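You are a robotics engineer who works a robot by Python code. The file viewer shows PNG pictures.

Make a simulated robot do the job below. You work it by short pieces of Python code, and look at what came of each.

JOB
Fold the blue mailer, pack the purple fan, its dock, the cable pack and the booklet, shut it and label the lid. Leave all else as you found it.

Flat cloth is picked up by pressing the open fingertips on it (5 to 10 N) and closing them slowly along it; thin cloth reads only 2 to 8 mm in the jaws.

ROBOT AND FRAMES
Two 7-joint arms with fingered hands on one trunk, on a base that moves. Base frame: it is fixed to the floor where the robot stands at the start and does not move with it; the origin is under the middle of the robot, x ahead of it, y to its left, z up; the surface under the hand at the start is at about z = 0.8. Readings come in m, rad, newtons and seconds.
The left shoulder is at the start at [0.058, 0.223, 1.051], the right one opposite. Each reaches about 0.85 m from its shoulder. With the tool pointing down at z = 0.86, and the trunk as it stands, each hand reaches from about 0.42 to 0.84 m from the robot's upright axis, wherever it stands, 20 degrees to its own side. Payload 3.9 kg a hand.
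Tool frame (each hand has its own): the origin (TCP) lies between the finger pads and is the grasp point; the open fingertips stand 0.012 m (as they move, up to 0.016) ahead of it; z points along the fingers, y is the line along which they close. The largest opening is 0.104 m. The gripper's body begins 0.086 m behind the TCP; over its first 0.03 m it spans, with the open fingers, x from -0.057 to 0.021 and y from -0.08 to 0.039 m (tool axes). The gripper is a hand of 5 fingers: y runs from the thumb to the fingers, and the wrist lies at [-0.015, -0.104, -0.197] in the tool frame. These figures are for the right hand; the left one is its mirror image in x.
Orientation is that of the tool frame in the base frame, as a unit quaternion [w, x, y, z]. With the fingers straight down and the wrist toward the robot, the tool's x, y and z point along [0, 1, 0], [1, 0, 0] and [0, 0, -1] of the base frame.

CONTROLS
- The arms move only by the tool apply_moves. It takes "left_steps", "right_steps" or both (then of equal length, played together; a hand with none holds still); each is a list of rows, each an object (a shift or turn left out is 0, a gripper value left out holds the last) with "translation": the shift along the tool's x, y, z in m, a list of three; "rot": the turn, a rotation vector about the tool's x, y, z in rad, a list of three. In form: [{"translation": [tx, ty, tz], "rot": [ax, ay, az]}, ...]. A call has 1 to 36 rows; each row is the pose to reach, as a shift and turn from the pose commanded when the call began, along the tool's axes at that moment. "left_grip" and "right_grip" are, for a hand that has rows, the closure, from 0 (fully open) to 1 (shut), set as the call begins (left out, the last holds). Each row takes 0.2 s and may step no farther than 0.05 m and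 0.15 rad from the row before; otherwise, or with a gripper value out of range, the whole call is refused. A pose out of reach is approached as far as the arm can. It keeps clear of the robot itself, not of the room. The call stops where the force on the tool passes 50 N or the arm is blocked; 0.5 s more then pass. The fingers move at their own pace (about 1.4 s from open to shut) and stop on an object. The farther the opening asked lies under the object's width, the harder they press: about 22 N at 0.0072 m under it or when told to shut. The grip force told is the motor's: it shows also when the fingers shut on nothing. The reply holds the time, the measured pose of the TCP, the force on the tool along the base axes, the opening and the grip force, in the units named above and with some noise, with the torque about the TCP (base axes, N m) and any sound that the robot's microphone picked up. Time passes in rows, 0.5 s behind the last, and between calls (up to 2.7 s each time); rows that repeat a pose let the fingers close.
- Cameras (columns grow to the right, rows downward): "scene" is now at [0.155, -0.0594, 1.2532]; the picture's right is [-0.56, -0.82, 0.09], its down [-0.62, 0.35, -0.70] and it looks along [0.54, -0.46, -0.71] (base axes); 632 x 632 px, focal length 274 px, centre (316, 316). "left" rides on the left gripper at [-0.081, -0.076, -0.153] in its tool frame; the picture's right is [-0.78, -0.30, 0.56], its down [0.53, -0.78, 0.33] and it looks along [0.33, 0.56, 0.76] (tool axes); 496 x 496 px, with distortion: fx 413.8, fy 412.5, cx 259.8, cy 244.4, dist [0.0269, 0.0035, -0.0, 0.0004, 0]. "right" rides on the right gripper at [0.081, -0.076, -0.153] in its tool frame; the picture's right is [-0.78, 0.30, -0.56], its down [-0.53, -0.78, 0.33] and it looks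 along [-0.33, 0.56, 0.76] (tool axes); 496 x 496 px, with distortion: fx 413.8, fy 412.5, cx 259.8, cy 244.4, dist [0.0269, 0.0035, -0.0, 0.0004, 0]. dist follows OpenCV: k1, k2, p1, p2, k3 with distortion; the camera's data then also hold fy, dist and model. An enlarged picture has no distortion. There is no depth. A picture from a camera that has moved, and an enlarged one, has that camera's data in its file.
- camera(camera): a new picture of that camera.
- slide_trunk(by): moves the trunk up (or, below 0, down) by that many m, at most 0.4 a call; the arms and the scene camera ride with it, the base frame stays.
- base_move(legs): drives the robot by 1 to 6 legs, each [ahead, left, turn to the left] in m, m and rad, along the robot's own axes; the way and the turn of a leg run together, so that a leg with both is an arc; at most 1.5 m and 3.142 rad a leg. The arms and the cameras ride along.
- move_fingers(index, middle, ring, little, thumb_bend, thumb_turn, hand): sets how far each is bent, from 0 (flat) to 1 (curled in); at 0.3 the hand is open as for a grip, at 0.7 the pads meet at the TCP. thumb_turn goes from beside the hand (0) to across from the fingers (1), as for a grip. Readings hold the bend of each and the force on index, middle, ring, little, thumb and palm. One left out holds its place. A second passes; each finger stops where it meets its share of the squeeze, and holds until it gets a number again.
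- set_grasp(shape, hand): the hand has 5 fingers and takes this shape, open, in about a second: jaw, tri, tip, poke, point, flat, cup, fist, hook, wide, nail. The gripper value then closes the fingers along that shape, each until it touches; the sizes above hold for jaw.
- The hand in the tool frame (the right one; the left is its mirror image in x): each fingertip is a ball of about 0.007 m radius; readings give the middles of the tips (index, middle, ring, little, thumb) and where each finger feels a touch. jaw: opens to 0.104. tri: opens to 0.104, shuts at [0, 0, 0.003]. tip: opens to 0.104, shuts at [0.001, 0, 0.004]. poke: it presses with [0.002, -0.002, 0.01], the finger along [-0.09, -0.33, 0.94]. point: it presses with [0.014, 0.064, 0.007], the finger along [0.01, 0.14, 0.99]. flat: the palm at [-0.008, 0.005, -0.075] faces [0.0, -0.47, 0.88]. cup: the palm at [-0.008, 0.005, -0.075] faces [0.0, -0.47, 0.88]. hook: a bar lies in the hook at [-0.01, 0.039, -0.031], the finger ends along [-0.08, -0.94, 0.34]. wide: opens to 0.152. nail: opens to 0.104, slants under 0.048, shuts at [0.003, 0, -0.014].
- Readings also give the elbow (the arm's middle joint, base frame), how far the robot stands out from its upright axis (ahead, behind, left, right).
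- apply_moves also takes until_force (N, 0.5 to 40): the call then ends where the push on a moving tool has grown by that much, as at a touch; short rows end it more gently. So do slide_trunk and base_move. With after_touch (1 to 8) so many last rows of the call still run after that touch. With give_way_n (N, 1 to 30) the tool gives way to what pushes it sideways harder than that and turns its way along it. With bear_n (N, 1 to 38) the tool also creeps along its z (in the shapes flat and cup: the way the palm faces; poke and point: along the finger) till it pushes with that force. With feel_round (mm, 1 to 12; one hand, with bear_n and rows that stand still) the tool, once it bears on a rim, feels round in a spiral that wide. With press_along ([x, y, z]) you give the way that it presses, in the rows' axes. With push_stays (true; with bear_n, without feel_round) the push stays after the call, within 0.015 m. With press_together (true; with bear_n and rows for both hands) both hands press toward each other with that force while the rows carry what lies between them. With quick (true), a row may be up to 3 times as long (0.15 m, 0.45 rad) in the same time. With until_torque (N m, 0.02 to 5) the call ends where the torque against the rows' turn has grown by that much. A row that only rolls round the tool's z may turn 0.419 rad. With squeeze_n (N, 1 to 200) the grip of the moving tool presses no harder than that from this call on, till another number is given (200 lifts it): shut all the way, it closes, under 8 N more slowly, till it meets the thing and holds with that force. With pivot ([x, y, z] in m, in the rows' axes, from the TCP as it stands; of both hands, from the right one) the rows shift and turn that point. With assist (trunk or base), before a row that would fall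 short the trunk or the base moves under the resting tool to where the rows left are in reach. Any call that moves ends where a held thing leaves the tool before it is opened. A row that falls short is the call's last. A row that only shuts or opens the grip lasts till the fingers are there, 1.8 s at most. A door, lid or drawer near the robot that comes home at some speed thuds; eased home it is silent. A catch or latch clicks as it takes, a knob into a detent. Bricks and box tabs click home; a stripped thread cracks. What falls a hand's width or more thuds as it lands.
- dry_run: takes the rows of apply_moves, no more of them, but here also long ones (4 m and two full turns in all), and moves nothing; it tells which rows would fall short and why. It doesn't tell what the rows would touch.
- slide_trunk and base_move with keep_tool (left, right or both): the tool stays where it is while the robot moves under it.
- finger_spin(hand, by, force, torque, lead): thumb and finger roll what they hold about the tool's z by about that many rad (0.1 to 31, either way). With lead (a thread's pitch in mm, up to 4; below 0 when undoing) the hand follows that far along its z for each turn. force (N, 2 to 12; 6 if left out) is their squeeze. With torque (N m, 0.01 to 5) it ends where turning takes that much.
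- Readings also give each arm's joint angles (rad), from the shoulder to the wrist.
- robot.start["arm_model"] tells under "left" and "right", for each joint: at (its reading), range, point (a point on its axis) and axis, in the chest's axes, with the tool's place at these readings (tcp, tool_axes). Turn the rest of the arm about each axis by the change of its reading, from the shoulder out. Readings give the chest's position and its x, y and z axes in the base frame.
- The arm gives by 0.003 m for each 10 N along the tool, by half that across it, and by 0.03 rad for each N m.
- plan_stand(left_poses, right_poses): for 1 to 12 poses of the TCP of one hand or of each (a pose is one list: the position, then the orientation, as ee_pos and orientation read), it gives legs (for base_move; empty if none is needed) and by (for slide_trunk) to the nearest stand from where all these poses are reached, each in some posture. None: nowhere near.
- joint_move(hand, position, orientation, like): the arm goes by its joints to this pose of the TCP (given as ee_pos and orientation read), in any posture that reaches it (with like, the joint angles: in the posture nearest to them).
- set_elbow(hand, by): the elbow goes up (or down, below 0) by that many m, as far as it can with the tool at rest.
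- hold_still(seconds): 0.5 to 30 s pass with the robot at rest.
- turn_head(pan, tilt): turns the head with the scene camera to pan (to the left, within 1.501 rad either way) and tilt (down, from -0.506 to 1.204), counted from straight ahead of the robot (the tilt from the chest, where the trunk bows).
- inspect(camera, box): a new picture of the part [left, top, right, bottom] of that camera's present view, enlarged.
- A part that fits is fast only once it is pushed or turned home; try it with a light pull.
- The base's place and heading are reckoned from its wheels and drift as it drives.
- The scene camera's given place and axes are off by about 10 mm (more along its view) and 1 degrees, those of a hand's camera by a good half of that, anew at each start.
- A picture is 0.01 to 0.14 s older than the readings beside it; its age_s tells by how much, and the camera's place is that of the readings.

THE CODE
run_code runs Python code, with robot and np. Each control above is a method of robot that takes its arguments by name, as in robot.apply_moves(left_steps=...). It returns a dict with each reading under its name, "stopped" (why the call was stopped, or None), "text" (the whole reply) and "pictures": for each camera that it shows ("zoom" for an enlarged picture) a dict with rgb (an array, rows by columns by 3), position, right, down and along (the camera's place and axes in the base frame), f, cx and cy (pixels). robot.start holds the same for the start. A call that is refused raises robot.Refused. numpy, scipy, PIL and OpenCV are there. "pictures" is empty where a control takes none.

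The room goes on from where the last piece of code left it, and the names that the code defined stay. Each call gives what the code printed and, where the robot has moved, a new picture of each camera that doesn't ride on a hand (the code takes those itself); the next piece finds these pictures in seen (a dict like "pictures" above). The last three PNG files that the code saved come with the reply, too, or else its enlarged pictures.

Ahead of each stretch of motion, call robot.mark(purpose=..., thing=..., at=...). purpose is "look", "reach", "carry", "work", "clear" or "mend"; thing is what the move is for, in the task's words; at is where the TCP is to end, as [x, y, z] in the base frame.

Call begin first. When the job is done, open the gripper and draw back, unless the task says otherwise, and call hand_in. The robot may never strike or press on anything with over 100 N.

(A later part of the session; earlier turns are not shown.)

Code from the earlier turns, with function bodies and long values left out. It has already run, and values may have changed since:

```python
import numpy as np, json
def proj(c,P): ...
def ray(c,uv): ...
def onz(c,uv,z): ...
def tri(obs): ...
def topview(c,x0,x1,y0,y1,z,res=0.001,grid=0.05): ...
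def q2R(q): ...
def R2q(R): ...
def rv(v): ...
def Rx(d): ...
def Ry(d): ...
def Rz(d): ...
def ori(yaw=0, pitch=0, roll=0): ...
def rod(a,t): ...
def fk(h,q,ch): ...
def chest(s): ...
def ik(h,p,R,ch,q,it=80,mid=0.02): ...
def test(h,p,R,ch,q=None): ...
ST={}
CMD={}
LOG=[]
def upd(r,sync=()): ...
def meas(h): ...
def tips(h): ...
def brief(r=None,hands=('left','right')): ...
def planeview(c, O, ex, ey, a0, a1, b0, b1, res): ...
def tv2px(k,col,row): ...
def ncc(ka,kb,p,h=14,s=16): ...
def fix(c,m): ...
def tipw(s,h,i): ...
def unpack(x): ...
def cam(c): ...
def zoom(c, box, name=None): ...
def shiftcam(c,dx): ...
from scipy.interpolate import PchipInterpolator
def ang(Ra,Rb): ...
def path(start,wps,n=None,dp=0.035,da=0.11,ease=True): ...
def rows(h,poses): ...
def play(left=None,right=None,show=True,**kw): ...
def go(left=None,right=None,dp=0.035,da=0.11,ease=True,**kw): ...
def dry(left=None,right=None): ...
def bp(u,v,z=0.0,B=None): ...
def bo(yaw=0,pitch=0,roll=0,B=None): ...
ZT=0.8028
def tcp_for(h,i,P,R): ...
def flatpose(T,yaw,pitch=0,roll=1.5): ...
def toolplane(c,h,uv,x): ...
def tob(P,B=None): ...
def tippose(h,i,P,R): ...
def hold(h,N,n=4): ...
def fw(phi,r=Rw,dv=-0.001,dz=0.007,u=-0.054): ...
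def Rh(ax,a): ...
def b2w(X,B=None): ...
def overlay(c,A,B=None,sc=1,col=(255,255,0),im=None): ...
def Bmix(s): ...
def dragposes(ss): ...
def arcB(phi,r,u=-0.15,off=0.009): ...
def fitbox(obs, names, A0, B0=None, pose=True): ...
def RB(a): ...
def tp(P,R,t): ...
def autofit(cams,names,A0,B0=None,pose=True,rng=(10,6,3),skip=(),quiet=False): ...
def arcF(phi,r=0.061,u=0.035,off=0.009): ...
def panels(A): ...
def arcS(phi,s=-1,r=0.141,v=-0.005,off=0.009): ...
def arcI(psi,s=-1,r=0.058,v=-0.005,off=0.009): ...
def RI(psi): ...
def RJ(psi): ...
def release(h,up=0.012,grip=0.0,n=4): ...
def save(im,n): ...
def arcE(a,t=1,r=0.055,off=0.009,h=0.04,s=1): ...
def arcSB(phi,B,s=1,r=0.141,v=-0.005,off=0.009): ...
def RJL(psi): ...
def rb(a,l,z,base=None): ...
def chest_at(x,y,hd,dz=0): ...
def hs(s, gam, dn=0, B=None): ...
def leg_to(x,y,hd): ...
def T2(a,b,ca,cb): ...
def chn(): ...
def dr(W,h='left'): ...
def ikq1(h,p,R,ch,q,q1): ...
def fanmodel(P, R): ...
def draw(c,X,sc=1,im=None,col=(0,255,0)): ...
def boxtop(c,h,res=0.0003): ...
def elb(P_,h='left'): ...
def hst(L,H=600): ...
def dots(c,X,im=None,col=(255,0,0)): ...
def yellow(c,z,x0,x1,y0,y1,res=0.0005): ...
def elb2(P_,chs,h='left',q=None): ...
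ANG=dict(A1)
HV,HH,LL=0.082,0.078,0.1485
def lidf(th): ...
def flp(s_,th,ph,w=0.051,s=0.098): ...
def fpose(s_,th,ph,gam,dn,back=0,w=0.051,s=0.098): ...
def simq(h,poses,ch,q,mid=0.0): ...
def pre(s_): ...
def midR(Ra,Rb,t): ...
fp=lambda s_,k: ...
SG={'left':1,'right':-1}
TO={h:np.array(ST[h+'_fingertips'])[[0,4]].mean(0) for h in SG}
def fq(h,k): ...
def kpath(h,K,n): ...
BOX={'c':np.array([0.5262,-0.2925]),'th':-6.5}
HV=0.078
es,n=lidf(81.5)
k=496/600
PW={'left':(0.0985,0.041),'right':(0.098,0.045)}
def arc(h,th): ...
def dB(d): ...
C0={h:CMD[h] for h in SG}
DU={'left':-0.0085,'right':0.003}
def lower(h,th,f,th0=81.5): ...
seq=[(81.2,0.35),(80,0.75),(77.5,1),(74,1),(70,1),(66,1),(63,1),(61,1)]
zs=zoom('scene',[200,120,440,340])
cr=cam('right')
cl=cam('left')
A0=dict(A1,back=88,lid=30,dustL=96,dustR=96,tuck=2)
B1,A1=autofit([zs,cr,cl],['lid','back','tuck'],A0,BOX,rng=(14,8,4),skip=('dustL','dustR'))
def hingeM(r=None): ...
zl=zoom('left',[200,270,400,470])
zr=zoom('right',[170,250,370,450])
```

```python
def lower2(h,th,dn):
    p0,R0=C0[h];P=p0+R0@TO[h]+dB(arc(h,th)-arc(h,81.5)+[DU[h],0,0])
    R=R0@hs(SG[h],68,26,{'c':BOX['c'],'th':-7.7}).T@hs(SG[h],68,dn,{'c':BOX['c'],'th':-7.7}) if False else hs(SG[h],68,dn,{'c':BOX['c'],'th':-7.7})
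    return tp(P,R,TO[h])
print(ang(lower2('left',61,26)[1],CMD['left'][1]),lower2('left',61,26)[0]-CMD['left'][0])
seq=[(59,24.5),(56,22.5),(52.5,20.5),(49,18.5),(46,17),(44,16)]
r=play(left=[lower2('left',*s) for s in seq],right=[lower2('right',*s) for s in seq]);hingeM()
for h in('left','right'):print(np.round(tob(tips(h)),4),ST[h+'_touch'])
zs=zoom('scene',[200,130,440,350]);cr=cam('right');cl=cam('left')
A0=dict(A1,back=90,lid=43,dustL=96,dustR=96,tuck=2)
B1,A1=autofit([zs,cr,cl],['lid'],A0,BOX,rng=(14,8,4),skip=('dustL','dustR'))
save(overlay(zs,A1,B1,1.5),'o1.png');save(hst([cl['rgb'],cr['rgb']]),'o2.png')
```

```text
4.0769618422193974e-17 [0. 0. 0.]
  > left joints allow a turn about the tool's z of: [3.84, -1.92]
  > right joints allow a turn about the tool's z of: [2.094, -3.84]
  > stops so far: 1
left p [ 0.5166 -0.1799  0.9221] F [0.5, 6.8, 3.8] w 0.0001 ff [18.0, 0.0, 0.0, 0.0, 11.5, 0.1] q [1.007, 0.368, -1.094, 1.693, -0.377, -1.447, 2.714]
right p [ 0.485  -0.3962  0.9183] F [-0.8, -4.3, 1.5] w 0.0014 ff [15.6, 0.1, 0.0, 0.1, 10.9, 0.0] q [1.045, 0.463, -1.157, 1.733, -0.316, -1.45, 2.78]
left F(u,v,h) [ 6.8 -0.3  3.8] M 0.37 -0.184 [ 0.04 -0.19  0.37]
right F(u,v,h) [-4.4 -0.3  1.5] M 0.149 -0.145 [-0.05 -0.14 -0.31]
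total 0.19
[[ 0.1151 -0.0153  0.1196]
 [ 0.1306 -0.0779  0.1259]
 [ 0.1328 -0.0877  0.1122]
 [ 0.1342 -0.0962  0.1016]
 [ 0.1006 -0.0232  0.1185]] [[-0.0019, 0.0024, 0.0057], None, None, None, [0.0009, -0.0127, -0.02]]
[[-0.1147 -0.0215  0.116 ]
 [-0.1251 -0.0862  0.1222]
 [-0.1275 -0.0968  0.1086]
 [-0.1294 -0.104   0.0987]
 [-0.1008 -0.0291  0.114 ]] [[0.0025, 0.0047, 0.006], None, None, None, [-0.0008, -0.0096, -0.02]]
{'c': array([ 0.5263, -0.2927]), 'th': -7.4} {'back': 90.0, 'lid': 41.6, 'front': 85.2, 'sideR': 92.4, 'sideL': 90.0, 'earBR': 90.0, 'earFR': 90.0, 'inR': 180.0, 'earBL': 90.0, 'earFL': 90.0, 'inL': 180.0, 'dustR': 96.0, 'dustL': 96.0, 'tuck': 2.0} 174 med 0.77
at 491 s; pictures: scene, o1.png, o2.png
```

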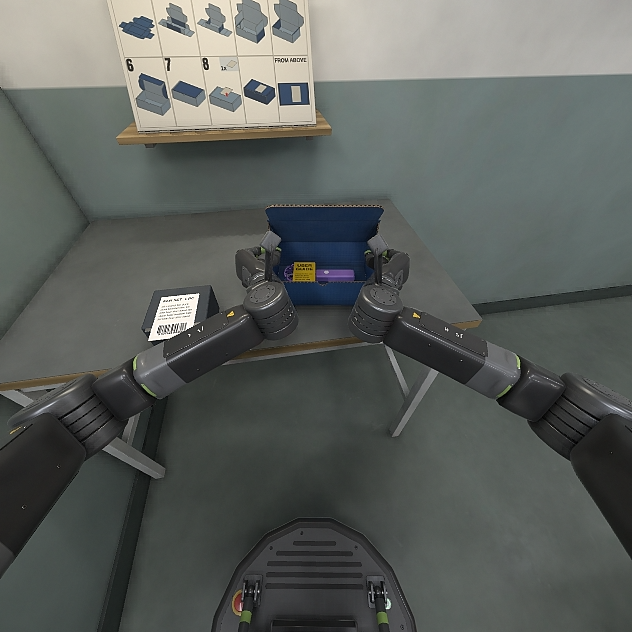

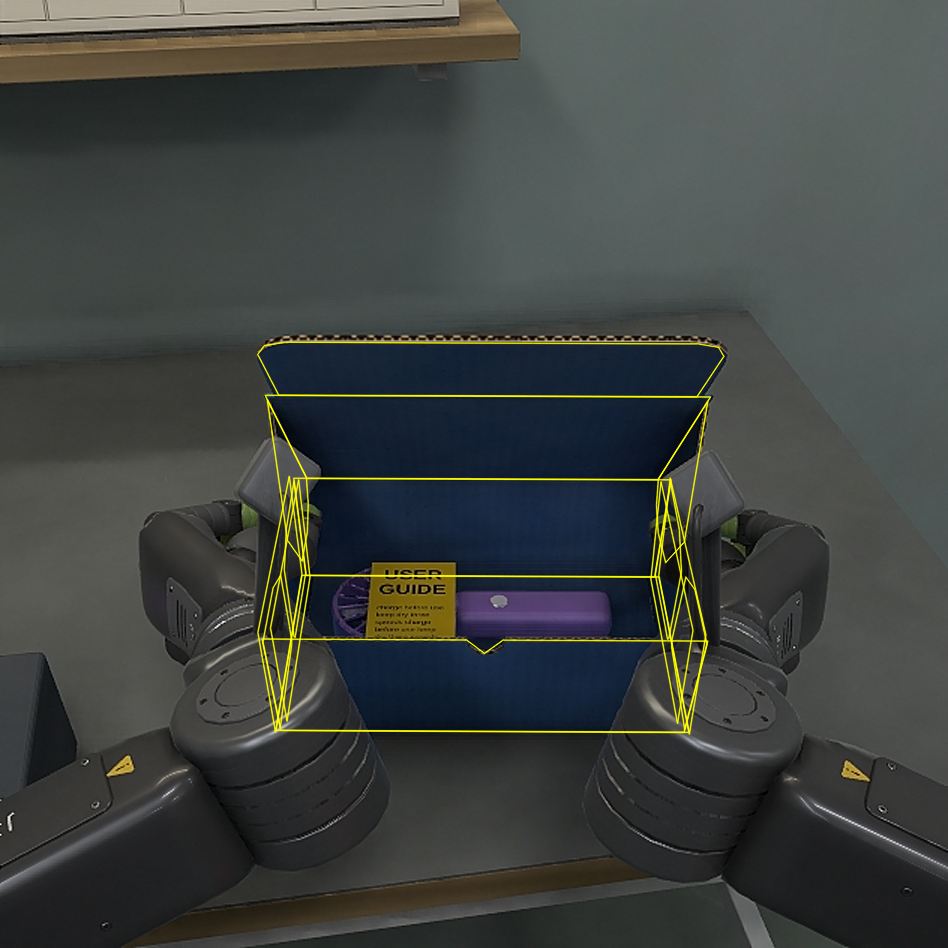

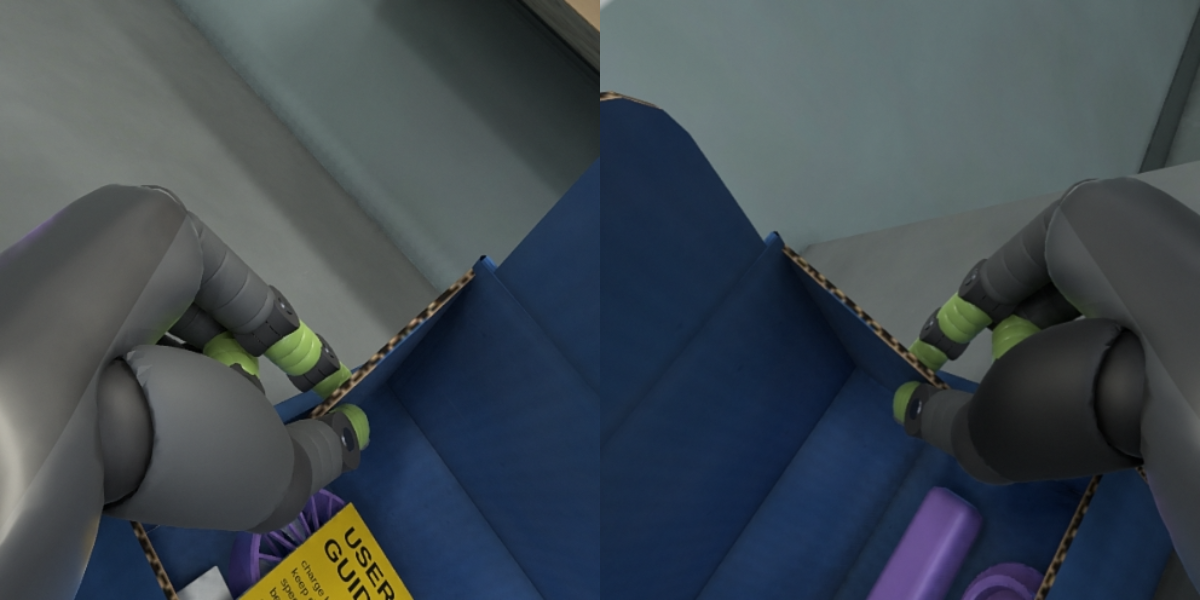

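```python
BOX={'c':np.array([0.5263,-0.2927]),'th':-7.0};HV=0.077
def hpts(h,p,R,wd):
    D=wd/2+0.0072;m=1 if h=='right' else -1
    L=[(0,D,0.003,.009),(0.002,D*0.85+0.013,-0.018,.0095),(0.005,0.036+D*0.35,-0.043,.011),(0.01,0.03,-0.088,.014),
       (0,-D,0.003,.009),(0,-D*0.8-0.017,-0.02,.011),(0,-0.035-D*0.3,-0.055,.017),(0,-0.045,-0.095,.024)]
    for x,dz in((-0.009,0),(-0.026,-0.007),(-0.040,-0.014)): L+=[(x,-0.004,-0.047+dz,.009),(x,0.017,-0.038+dz,.010),(x,0.032,-0.055+dz,.011)]
    L+=[(0.081,-0.076,-0.153,.026),(-0.015,-0.104,-0.197,.05),(-0.015,-0.05,-0.14,.04)]
    L=np.array(L);L[:,0]*=m
    return tob(p+L[:,:3]@R.T),L[:,3]
def surf(A,keys=('lid','tuck','dustL','dustR','front','sideL','sideR','inL','inR')):
    P=panels(A);o={}
    for k in keys:
        X=P[k];c=X.mean(0);pts=[]
        for a,b in zip(X,np.roll(X,-1,0)):
            n_=max(2,int(np.linalg.norm(b-a)/0.003));e=np.linspace(a,b,n_)
            for f in np.linspace(0,1,30): pts.append(c+(e-c)*f)
        o[k]=np.vstack(pts)
    return o
from scipy.spatial import cKDTree
def clear(h,p,R,wd,S,skip=()):
    X,rr=hpts(h,p,R,wd);best=(9,None,None)
    for k,T_ in S.items():
        d=T_.query(X)[0]-rr-0.0014
        for i in skip:d[i]=9
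        i=int(np.argmin(d))
        if d[i]<best[0]:best=(round(float(d[i]),4),k,i)
    return best
def SS(th,al,ph=90): return {k:cKDTree(v) for k,v in surf(dict(ANG,back=89.6,lid=90.4-th,tuck=al,dustL=ph,dustR=ph)).items()}
RHO=0.010;UT=-0.035;WD=0.066
def thumbT(th,al,r_,gap=0):
    t=np.radians(th);a=np.radians(th-al)
    C=np.array([HV-LL*np.cos(t),HH+LL*np.sin(t)])
    return C+r_*np.array([-np.cos(a),np.sin(a)])+(RHO+gap)*np.array([np.sin(a),np.cos(a)])
def tpose(th,al,r_,ps,gap=0,wd=WD):
    T=thumbT(th,al,r_,gap);return tp(bp(UT,*T),bo(0,ps),[0,-wd/2-0.0072,0.003])
def idxgap(pose,th,wd=WD):
    I=tob(pose[0]+pose[1]@[0,wd/2+0.0072,0.003])[0];t=np.radians(th)
    return (I[1]-HV)*np.sin(t)+(I[2]-HH)*np.cos(t)-RHO
R0_=CMD['right'][1];pe=tpose(44,2,0.060,12,0.012)
p0=tob(CMD['right'][0])[0]+[0,-0.002,-0.007]
WR=[(bp(p0[0]-0.003,-0.085,p0[2]+0.015),midR(R0_,pe[1],0.04)),(bp(-0.115,-0.15,0.19),midR(R0_,pe[1],0.35)),(bp(-0.08,-0.125,0.275),midR(R0_,pe[1],0.75)),(pe[0]+[0,0,0.025]-dB([0.005,0.02,0]),midR(R0_,pe[1],0.96)),pe]
S=SS(44,2);PP=path((bp(*p0),R0_),WR,dp=0.03,da=0.12)
XL,rl=hpts('left',*meas('left'),0.002)
o,q=simq('right',PP,chn(),np.array(ST['right_joint angles']))
for (p,R),oo in zip(PP,o):
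    X,rr=hpts('right',p,R,WD);dl=(np.linalg.norm(X[:,None]-XL,axis=2)-rr[:,None]-rl).min()
    print(np.round(tob(p)[0],3),clear('right',p,R,WD,S),round(dl,3),np.round(oo[:10],2))
TK=[(44,2,.060,12),(44,20,.057,10),(44,40,.052,8),(43.5,60,.046,4),(43,80,.041,0),(42,95,.039,-3),(40,104,.037,-3),(33,105,.037,3),(26,104,.036,9),(21,101,.033,14)]
for k in TK:
    ps_=tpose(*k);o,q=simq('right',[ps_],chn(),q);X,rr=hpts('right',*ps_,WD);dl=(np.linalg.norm(X[:,None]-XL,axis=2)-rr[:,None]-rl).min()
    S=SS(k[0],k[1]);tip=thumbT(k[0],k[1],0.072,-RHO)
    print(k,np.round(tob(ps_[0])[0],3),'idx',round(idxgap(ps_,k[0]),4),clear('right',*ps_,WD,S,skip=(0,4)),'L',round(dl,3),clear('left',*meas('left'),0.002,{'tuck':S['tuck']}),'tip',np.round(tip,3),np.round(o[0,:7],2))
```

```text
[-0.104 -0.049  0.106] (0.0127, 'front', 12) 0.066 [ 1.01  0.5  -1.17  1.81 -0.31 -1.46  2.77  0.08 -0.58  0.91]
[-0.105 -0.071  0.112] (0.0169, 'dustR', 0) 0.074 [ 1.    0.54 -1.18  1.9  -0.31 -1.51  2.74  0.07 -0.59  0.91]
[-0.107 -0.089  0.12 ] (0.0231, 'dustR', 0) 0.085 [ 1.01  0.57 -1.18  1.99 -0.28 -1.55  2.69  0.06 -0.6   0.92]
[-0.109 -0.108  0.132] (0.038, 'dustR', 0) 0.103 [ 1.03  0.63 -1.18  2.09 -0.21 -1.58  2.59  0.06 -0.62  0.93]
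[-0.112 -0.126  0.148] (0.0574, 'dustR', 0) 0.118 [ 1.08  0.68 -1.18  2.18 -0.12 -1.61  2.48  0.06 -0.63  0.95]
[-0.114 -0.141  0.167] (0.0635, 'tuck', 0) 0.117 [ 1.14  0.72 -1.16  2.26 -0.01 -1.64  2.36  0.06 -0.64  0.97]
[-0.115 -0.15   0.185] (0.0565, 'tuck', 0) 0.119 [ 1.21  0.75 -1.13  2.29  0.12 -1.65  2.24  0.06 -0.65  0.98]
[-0.114 -0.15   0.203] (0.0461, 'tuck', 0) 0.125 [ 1.29  0.76 -1.11  2.28  0.26 -1.64  2.11  0.07 -0.65  1.  ]
[-0.11  -0.147  0.224] (0.0367, 'tuck', 0) 0.13 [ 1.38  0.75 -1.09  2.25  0.4  -1.64  1.98  0.08 -0.65  1.03]
[-0.103 -0.143  0.244] (0.0349, 'tuck', 0) 0.132 [ 1.47  0.72 -1.08  2.19  0.52 -1.65  1.84  0.09 -0.65  1.05]
[-0.095 -0.138  0.261] (0.0399, 'tuck', 0) 0.127 [ 1.55  0.68 -1.08  2.11  0.62 -1.66  1.71  0.1  -0.64  1.07]
[-0.086 -0.131  0.272] (0.0443, 'tuck', 0) 0.123 [ 1.62  0.63 -1.09  2.03  0.7  -1.65  1.58  0.11 -0.63  1.08]
[-0.078 -0.122  0.275] (0.0448, 'tuck', 0) 0.119 [ 1.66  0.59 -1.11  1.95  0.75 -1.64  1.46  0.12 -0.62  1.09]
[-0.065 -0.101  0.275] (0.0478, 'tuck', 0) 0.113 [ 1.69  0.53 -1.14  1.82  0.78 -1.61  1.34  0.13 -0.6   1.1 ]
[-0.052 -0.073  0.275] (0.0314, 'tuck', 4) 0.11 [ 1.73  0.45 -1.17  1.65  0.8  -1.55  1.21  0.15 -0.58  1.11]
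[-0.042 -0.048  0.274] (0.022, 'tuck', 4) 0.113 [ 1.76  0.37 -1.19  1.49  0.83 -1.51  1.08  0.16 -0.55  1.12]
[-0.038 -0.032  0.268] (0.0193, 'tuck', 4) 0.117 [ 1.77  0.33 -1.21  1.39  0.84 -1.47  0.99  0.16 -0.54  1.12]
[-0.035 -0.021  0.249] (0.0116, 'tuck', 4) 0.105 [ 1.75  0.3  -1.24  1.33  0.83 -1.43  0.94  0.17 -0.53  1.12]
(44, 2, 0.06, 12) [-0.035 -0.029  0.24 ] idx 0.0646 (0.0078, 'tuck', 5) L 0.095 (0.0479, 'tuck', 5) tip [-0.083  0.229] [ 1.73  0.32 -1.24  1.38  0.82 -1.44  0.97]
(44, 20, 0.057, 10) [-0.035 -0.039  0.223] idx 0.0449 (0.0123, 'tuck', 5) L 0.081 (0.0477, 'tuck', 7) tip [-0.096  0.21 ] [ 1.71  0.33 -1.25  1.42  0.84 -1.46  0.99]
(44, 40, 0.052, 8) [-0.035 -0.042  0.203] idx 0.0276 (0.0182, 'tuck', 5) L 0.067 (0.0242, 'tuck', 7) tip [-0.102  0.186] [ 1.68  0.34 -1.25  1.42  0.84 -1.46  1.  ]
(43.5, 60, 0.046, 4) [-0.035 -0.038  0.183] idx 0.0144 (0.0221, 'tuck', 5) L 0.059 (0.0064, 'tuck', 7) tip [-0.1   0.16] [ 1.66  0.31 -1.26  1.34  0.88 -1.45  0.96]
(43, 80, 0.041, 0) [-0.035 -0.03   0.166] idx 0.0062 (0.0191, 'lid', 9) L 0.059 (-0.0141, 'tuck', 6) tip [-0.089  0.136] [ 1.65  0.27 -1.26  1.24  0.93 -1.44  0.89]
(42, 95, 0.039, -3) [-0.035 -0.025  0.153] idx 0.0009 (0.0137, 'tuck', 8) L 0.061 (-0.0024, 'tuck', 6) tip [-0.077  0.12 ] [ 1.64  0.24 -1.26  1.14  0.96 -1.43  0.84]
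(40, 104, 0.037, -3) [-0.035 -0.022  0.145] idx 0.0001 (0.0131, 'tuck', 8) L 0.058 (-0.0028, 'tuck', 5) tip [-0.068  0.109] [ 1.63  0.23 -1.26  1.13  0.95 -1.42  0.84]
(33, 105, 0.037, 3) [-0.035 -0.028  0.132] idx -0.0011 (0.013, 'lid', 8) L 0.03 (-0.0039, 'tuck', 5) tip [-0.07  0.09] [ 1.59  0.3  -1.3   1.31  0.85 -1.37  0.96]
(26, 104, 0.036, 9) [-0.035 -0.035  0.119] idx -0.0012 (0.014, 'tuck', 8) L 0.005 (-0.0022, 'tuck', 5) tip [-0.071  0.073] [ 1.55  0.36 -1.33  1.44  0.72 -1.33  1.08]
(21, 101, 0.033, 14) [-0.035 -0.039  0.113] idx 0.0018 (0.0152, 'tuck', 5) L -0.008 (0.0003, 'tuck', 5) tip [-0.074  0.06 ] [ 1.52  0.39 -1.36  1.54  0.6  -1.31  1.16]
at 491 s; pictures: none, as the robot has not moved
```

```python
Bn=dict(BOX);BOX={'c':np.array([0.5262,-0.2925]),'th':-6.5};HV=0.078
seq=[(42,16),(40,16)]
PLl,PRr=[lower2('left',*s) for s in seq],[lower2('right',*s) for s in seq]
BOX=Bn;HV=0.077
r=play(left=PLl,right=PRr);hingeM()
for h in('left','right'):print(np.round(tob(tips(h)),4))
zs=zoom('scene',[200,130,440,350]);cr=cam('right');cl=cam('left')
B1,A1=autofit([zs,cr,cl],['lid'],dict(A1,lid=46),BOX,rng=(10,6,4),skip=('dustL','dustR'))
save(overlay(zs,A1,B1,1.5),'o1.png');save(hst([cl['rgb'],cr['rgb']]),'o2.png')
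```

```text
left OFF by [-0.0006  0.0049  0.0066] 0.023
  > left joints allow a turn about the tool's z of: [3.84, -1.92]
  > right joints allow a turn about the tool's z of: [2.094, -3.84]
  > stops so far: 1
left p [ 0.5138 -0.1779  0.9152] F [-0.1, 5.7, 3.8] w 0.0001 ff [16.1, 0.1, 0.0, 0.1, 11.0, 0.0] q [0.946, 0.353, -1.037, 1.695, -0.421, -1.419, 2.679]
right p [ 0.4829 -0.3952  0.91  ] F [-2.0, -3.4, 1.9] w 0.0014 ff [14.8, 0.0, 0.0, 0.0, 10.7, 0.0] q [0.986, 0.445, -1.101, 1.73, -0.361, -1.426, 2.749]
left F(u,v,h) [ 5.6 -0.8  3.8] M 0.366 -0.154 [ 0.04 -0.16  0.3 ]
right F(u,v,h) [-3.6 -1.6  1.9] M 0.159 -0.154 [-0.04 -0.15 -0.3 ]
total 0.216
[[ 0.1149 -0.0189  0.113 ]
 [ 0.1321 -0.0821  0.1191]
 [ 0.1343 -0.0919  0.1054]
 [ 0.1356 -0.1004  0.0948]
 [ 0.1022 -0.0273  0.1116]]
[[-0.114  -0.0228  0.1077]
 [-0.125  -0.0875  0.1137]
 [-0.1274 -0.098   0.1002]
 [-0.1294 -0.1051  0.0903]
 [-0.1001 -0.0306  0.1057]]
{'c': array([ 0.5259, -0.2924]), 'th': -6.99} {'back': 90.0, 'lid': 45.5, 'front': 85.2, 'sideR': 92.4, 'sideL': 90.0, 'earBR': 90.0, 'earFR': 90.0, 'inR': 180.0, 'earBL': 90.0, 'earFL': 90.0, 'inL': 180.0, 'dustR': 96.0, 'dustL': 96.0, 'tuck': 2.0} 174 med 0.69
at 492 s; pictures: scene, o1.png, o2.png
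```

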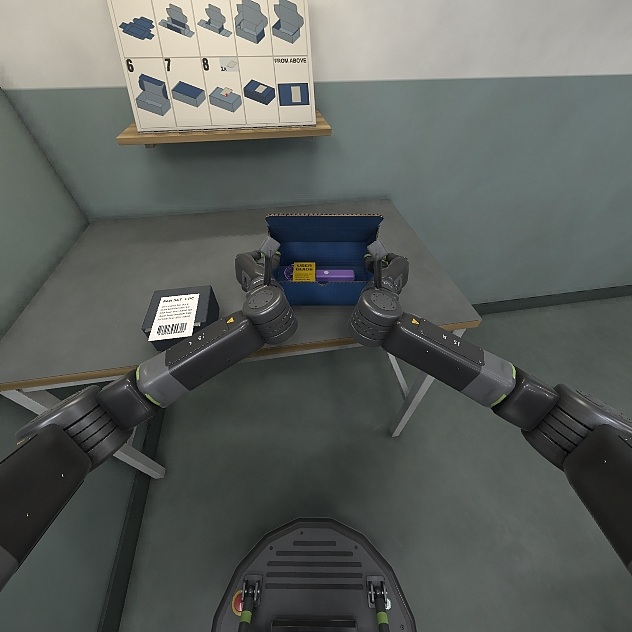

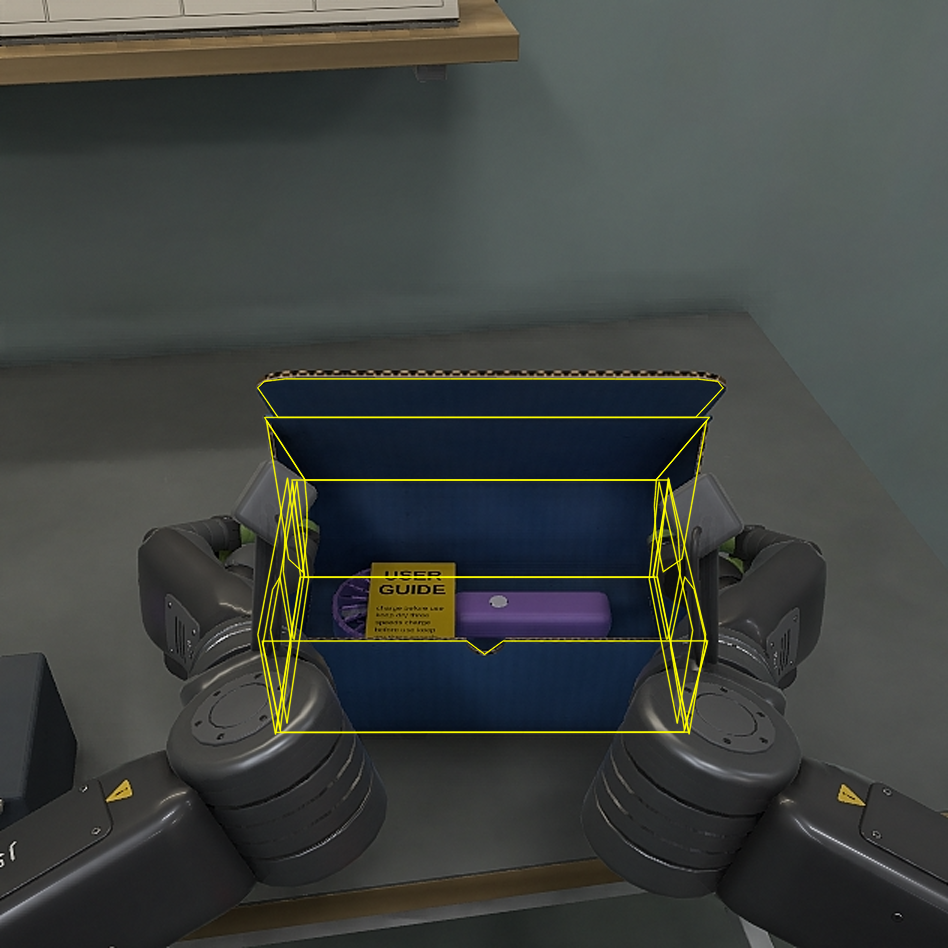

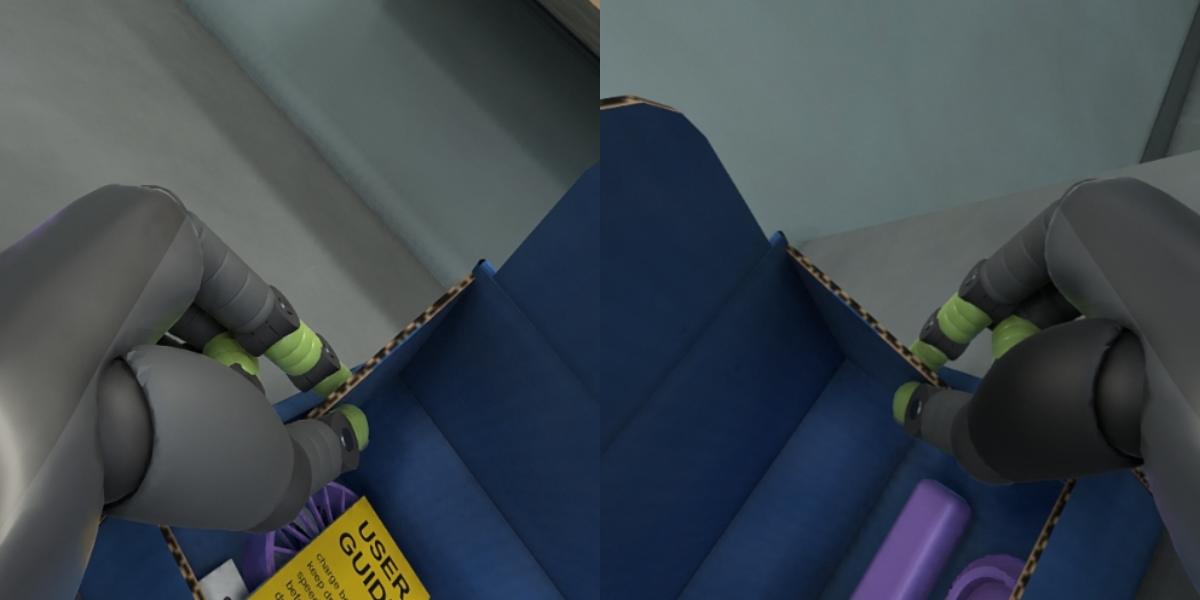

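```python
CMD['left']=PLl[-1];CMD['right']=PRr[-1]
mv=lambda h,d,n=2:[(CMD[h][0]+dB(np.array(d)*i/n),CMD[h][1]) for i in range(1,n+1)]
a,b=mv('left',[0.010,0,0]),mv('right',[-0.009,0,0])
r=play(left=a,right=b,show=False);CMD['left']=a[-1];CMD['right']=b[-1];hingeM()
for h in('left','right'):print(np.round(tob(tips(h)[[0,4]]),4),ST[h+'_finger forces'])
R0_=CMD['right'][1];pe=tpose(44.5,2,0.060,12,0.012);p0=tob(CMD['right'][0])[0]
WR=[(bp(p0[0]+0.006,-0.085,p0[2]+0.018),midR(R0_,pe[1],0.04)),(bp(-0.112,-0.145,0.19),midR(R0_,pe[1],0.35)),(bp(-0.08,-0.12,0.272),midR(R0_,pe[1],0.75)),(pe[0]+[0,0,0.022]-dB([0.005,0.02,0]),midR(R0_,pe[1],0.96)),pe]
PP=[CMD['right']]+path(CMD['right'],WR,dp=0.033,da=0.125)
robot.mark(purpose='reach',thing='lid tuck of the mailer',at=[float(x) for x in pe[0]])
r=play(right=PP,right_grip=0.365,squeeze_n=200);hingeM()
print(np.round(tob(tips('right')[[0,4]]),4),np.round(tob(tips('left')[[0,4]]),4))
zs=zoom('scene',[200,110,440,350],'z.png');cr=cam('right');cl=cam('left')
B1,A1=autofit([zs,cr,cl],['lid','tuck'],dict(A1,lid=46),BOX,rng=(10,6,4),skip=('dustL','dustR'))
save(hst([overlay(cl,A1,B1),overlay(cr,A1,B1)]),'o2.png')
```

```text
left F(u,v,h) [ 1.9 -2.   2.9] M 0.232 -0.067 [ 0.02 -0.07  0.16]
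right F(u,v,h) [-2.8 -1.5  2.8] M 0.257 -0.095 [-0.05 -0.09 -0.16]
total 0.327
[[ 0.1223 -0.0208  0.1127]
 [ 0.1102 -0.0293  0.1101]] [12.0, 0.0, 0.0, 0.1, 11.2, 0.0]
[[-0.1189 -0.0238  0.1062]
 [-0.1068 -0.0298  0.1048]] [11.9, 0.0, 0.0, 0.0, 9.5, 0.0]
  > right joints allow a turn about the tool's z of: [1.396, -1.571]
  > stops so far: 1
left p [ 0.5149 -0.1701  0.9143] F [0.5, 0.7, 3.1] w 0.0001 ff [12.1, 0.0, 0.1, 0.0, 11.5, 0.0] q [0.941, 0.377, -1.026, 1.71, -0.403, -1.4, 2.672]
right p [ 0.5008 -0.3253  1.055 ] F [-0.2, -0.1, -0.2] w 0.0685 ff [0.0, 0.0, 0.1, 0.0, 0.0, 0.0] q [1.689, 0.271, -1.121, 1.332, 0.754, -1.494, 0.89]
left F(u,v,h) [0.8 0.4 3.1] M 0.334 -0.097 [ 0.02 -0.1   0.18]
right F(u,v,h) [-0.1 -0.2 -0.2] M -0.052 -0.009 [ 0.01 -0.01 -0.04]
total 0.176
[[-0.035   0.0192  0.2565]
 [-0.0354 -0.061   0.2407]] [[ 0.1224 -0.0204  0.1125]
 [ 0.1093 -0.028   0.1104]]
{'c': array([ 0.5293, -0.2927]), 'th': -5.51} {'back': 90.0, 'lid': 49.9, 'front': 85.2, 'sideR': 92.4, 'sideL': 90.0, 'earBR': 90.0, 'earFR': 90.0, 'inR': 180.0, 'earBL': 90.0, 'earFL': 90.0, 'inL': 180.0, 'dustR': 96.0, 'dustL': 96.0, 'tuck': -9.3} 221 med 1.63
at 498 s; pictures: scene, z.png, o2.png
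```

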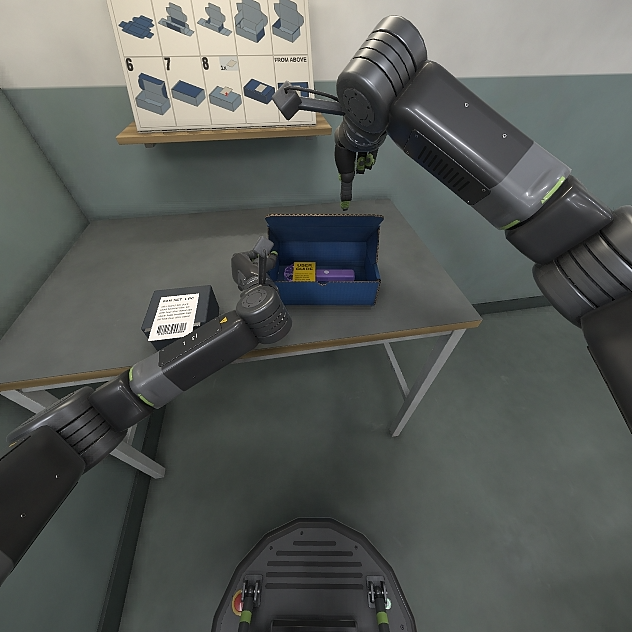

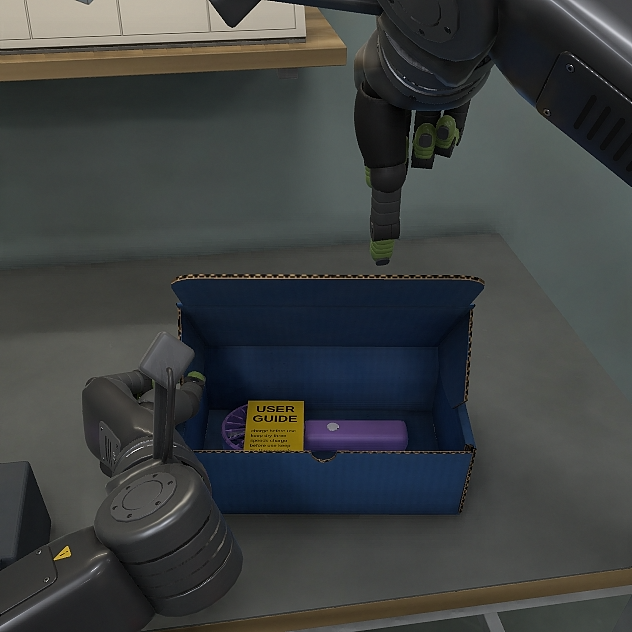

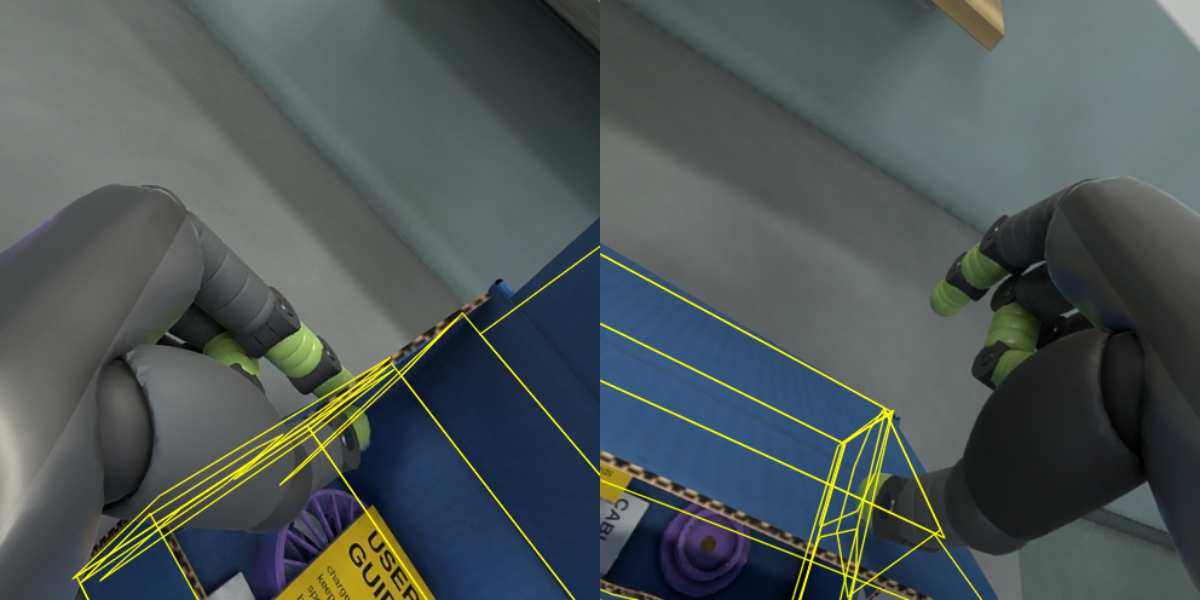

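```python
A1=dict(ANG,back=89.6,lid=45.9,tuck=0,dustL=89,dustR=89)
save(hst([overlay(cl,A1,BOX),overlay(cr,A1,BOX)]),'o2.png');save(overlay(zs,A1,BOX,1.4),'o1.png')
k=496/600
# tuck tip: a line along u, from the two views
def line_vh(obs):
    A=[];b=[]
    for c_,px in obs:
        o=tob(c_['position'])[0];d=tob(c_['position']+ray(c_,px))[0]-o;nn=np.array([-d[2],d[1]])/np.hypot(d[1],d[2]);A.append(nn);b.append(nn@o[1:])
    return np.linalg.lstsq(np.array(A),np.array(b),rcond=None)[0]
print(line_vh([(zs,(380,276.5)),(cr,(150*k,521*k))]),thumbT(44.5,0,0.072,-RHO))
```

```text
[-0.0772  0.2286] [-0.0803  0.2326]
at 498 s; pictures: o2.png, o1.png
```

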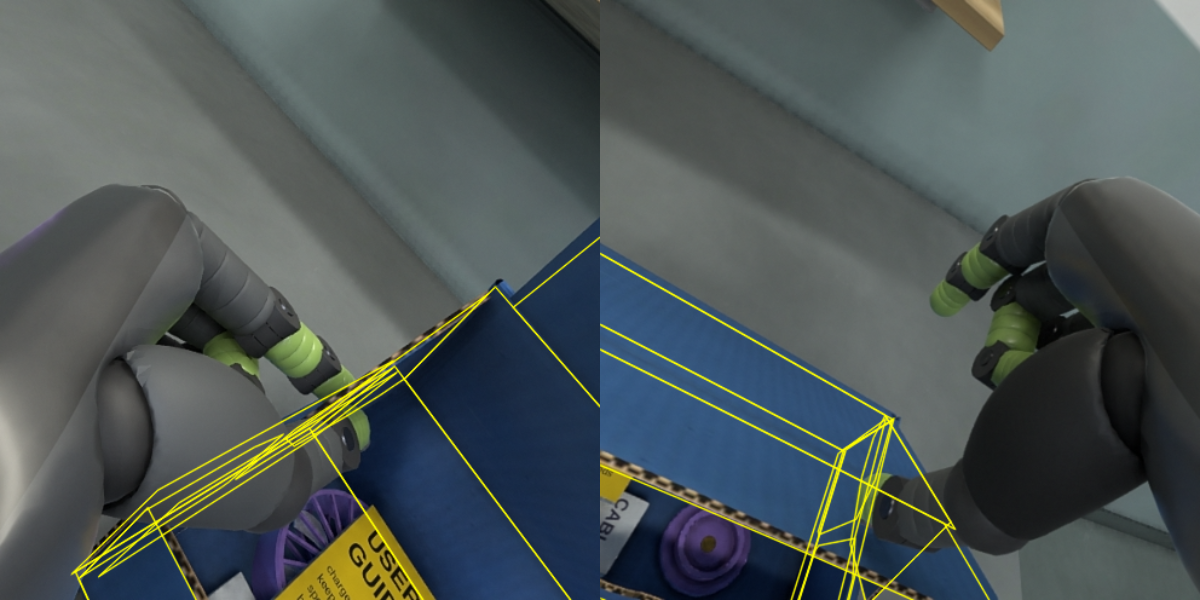

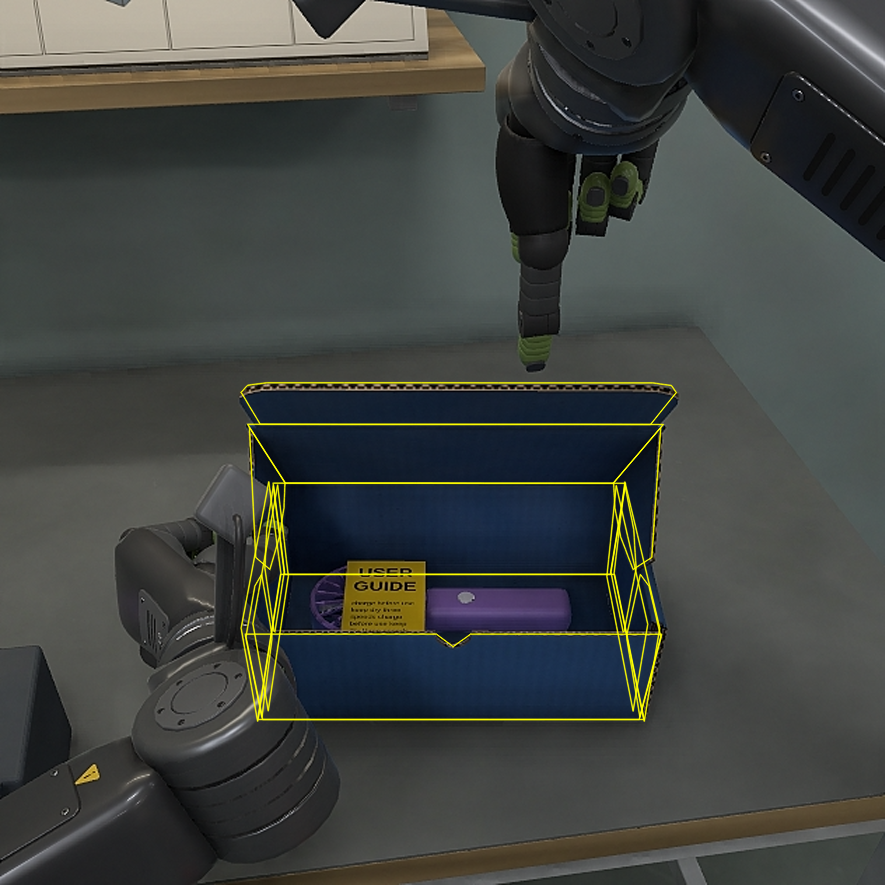

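```python
HV=0.079
def tpath(K,n,ease=True):
    K=np.array(K,float);t=np.arange(1,n+1)/n
    if ease:t=0.75*t+0.25*(3*t**2-2*t**3)
    return [tpose(*k) for k in PchipInterpolator(np.linspace(0,1,len(K)),K)(t)]
PP=[tpose(44,2,.058,12,0.003)]+tpath([(44,4,.057,12),(44,25,.054,10),(44,47,.050,7)],6)
robot.mark(purpose='work',thing='lid tuck of the mailer',at=[float(x) for x in PP[-1][0]])
r=play(right=PP);hingeM()
print(np.round(tob(tips('right')[[0,4]]),4),thumbT(44,47,.05),ST['right_touch'],np.round(tob(tips('left')[[0,4]]),4))
zs=zoom('scene',[200,110,440,350],'z.png');cr=cam('right');cl=cam('left')
A1=dict(A1,lid=46.4,tuck=45)
save(hst([overlay(cl,A1,BOX),overlay(cr,A1,BOX)]),'o2.png');save(overlay(zs,A1,BOX,1.4),'o1.png')
```

```text
> right joints allow a turn about the tool's z of: [1.396, -1.745]
  > stops so far: 1
left p [ 0.5169 -0.1736  0.9083] F [-0.2, -2.1, 0.1] w 0.0001 ff [9.4, 0.1, 0.0, 0.0, 11.5, 0.0] q [0.939, 0.375, -1.03, 1.705, -0.401, -1.395, 2.67]
right p [ 0.4822 -0.3209  1.0046] F [-0.5, -0.1, 6.4] w 0.0662 ff [0.0, 0.0, 0.0, 0.0, 6.2, 0.1] q [1.611, 0.286, -1.127, 1.391, 0.768, -1.534, 0.925]
left F(u,v,h) [-2.1  0.1  0.1] M 0.012 -0.086 [ 0.03 -0.09  0.12]
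right F(u,v,h) [-0.2 -0.5  6.4] M 0.704 0.288 [ 0.08  0.28 -0.03]
total 0.918
[[-0.0329  0.0004  0.2023]
 [-0.0331 -0.0833  0.1945]] [-0.0783  0.1885] [None, None, None, None, [0.0041, -0.0473, 0.0114]] [[ 0.1188 -0.0185  0.1062]
 [ 0.1058 -0.0255  0.104 ]]
at 500 s; pictures: scene, z.png, o2.png, o1.png
```

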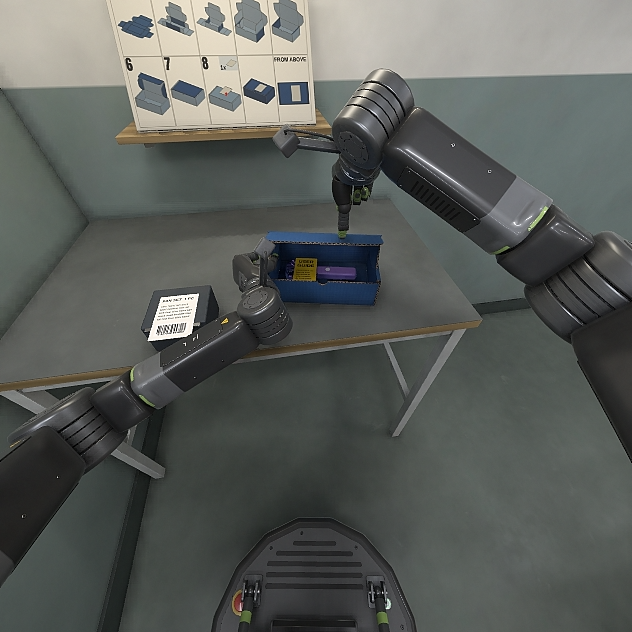

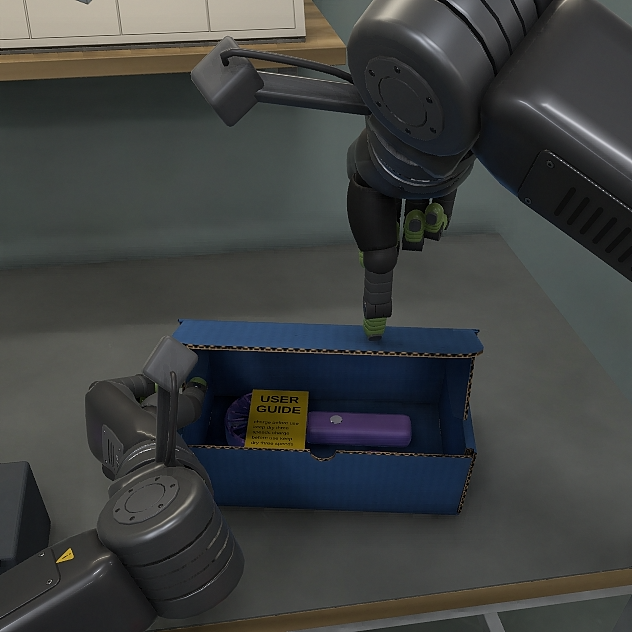

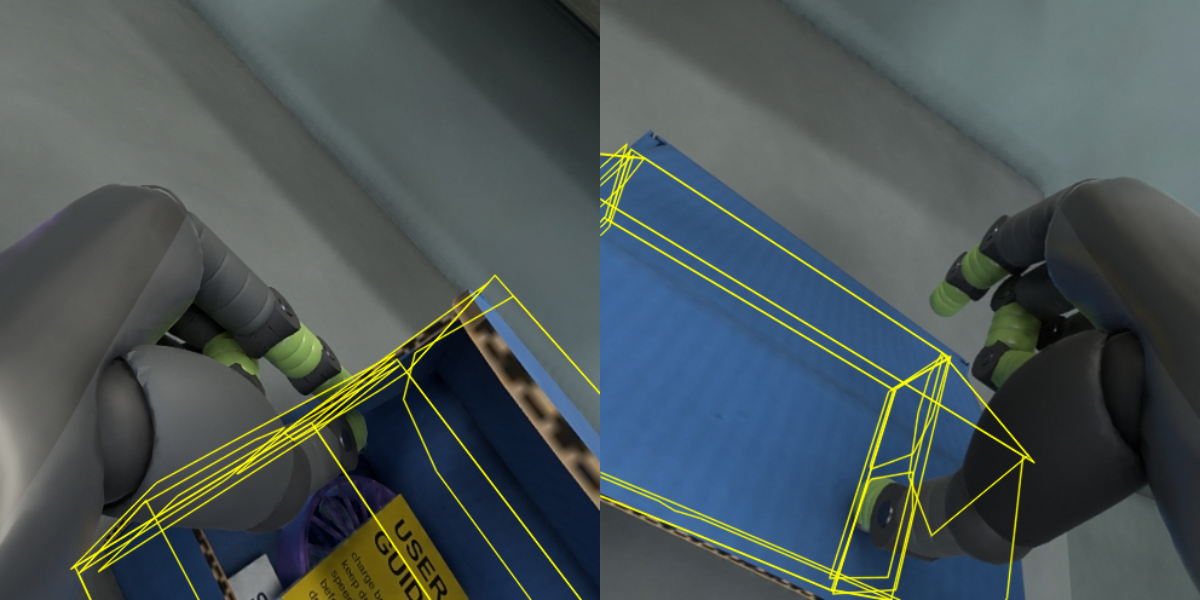

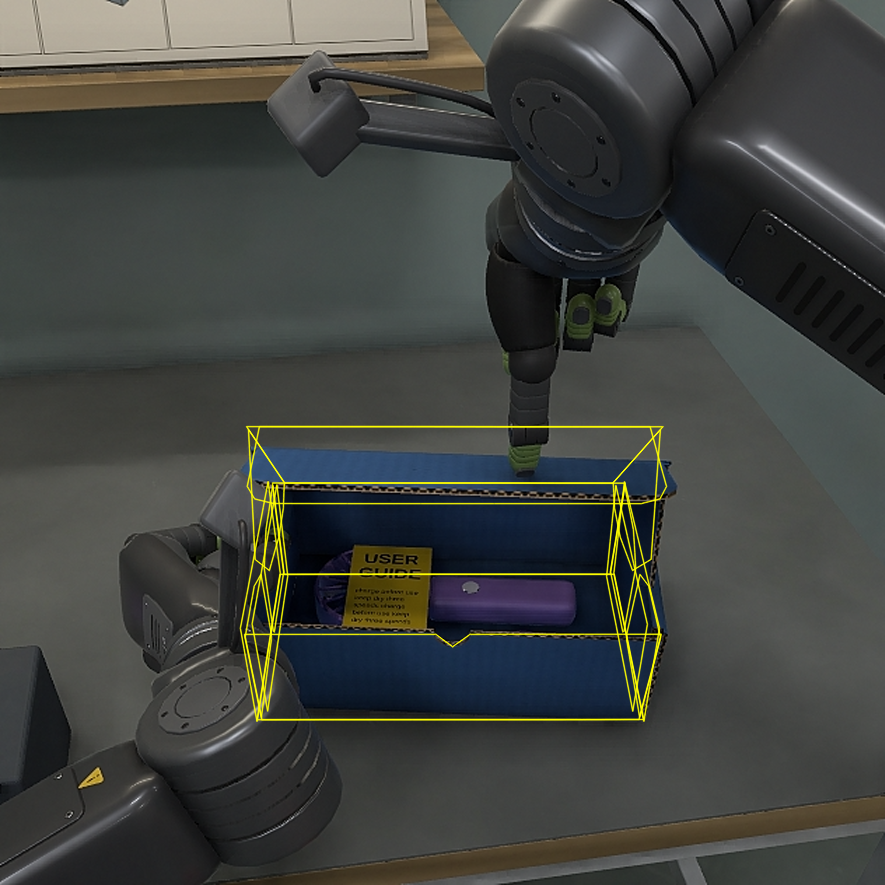

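```python
k=496/600
for nm,px in(('FR top',(474,455)),('notch',(322,456))): print(nm,np.round(tob(onz(zs,px,ZT+0.078)),4))
for nm,px in(('FR bot',(461,514)),('F bot',(250,507))): print(nm,np.round(tob(onz(zs,px,0.801)),4))
for nm,px in(('BL',(50*k,133*k)),('BR',(366*k,362*k))): print(nm,np.round(tob(onz(cr,px,ZT+0.079)),4))
B0={'c':np.array([0.5315,-0.294]),'th':-9.5}
B1,A1=autofit([zs,cr],['lid','tuck'],dict(A1,lid=54,tuck=25),B0,rng=(10,6,4),skip=('dustL','dustR'))
save(hst([overlay(cl,A1,B1),overlay(cr,A1,B1)]),'o2.png');save(overlay(zs,A1,B1,1.4),'o1.png')
```

```text
FR top [[-0.1239 -0.0859  0.078 ]]
notch [[ 0.0009 -0.0871  0.078 ]]
FR bot [[-0.1276 -0.0754 -0.0018]]
F bot [[ 0.0654 -0.0663 -0.0018]]
BL [[0.1213 0.0947 0.079 ]]
BR [[-0.1369  0.0812  0.079 ]]
{'c': array([ 0.5313, -0.2978]), 'th': -10.38} {'back': 89.6, 'lid': 53.2, 'front': 85.2, 'sideR': 92.4, 'sideL': 90.0, 'earBR': 90.0, 'earFR': 90.0, 'inR': 180.0, 'earBL': 90.0, 'earFL': 90.0, 'inL': 180.0, 'dustR': 89.0, 'dustL': 89.0, 'tuck': 31.6} 187 med 0.23
at 500 s; pictures: o2.png, o1.png
```

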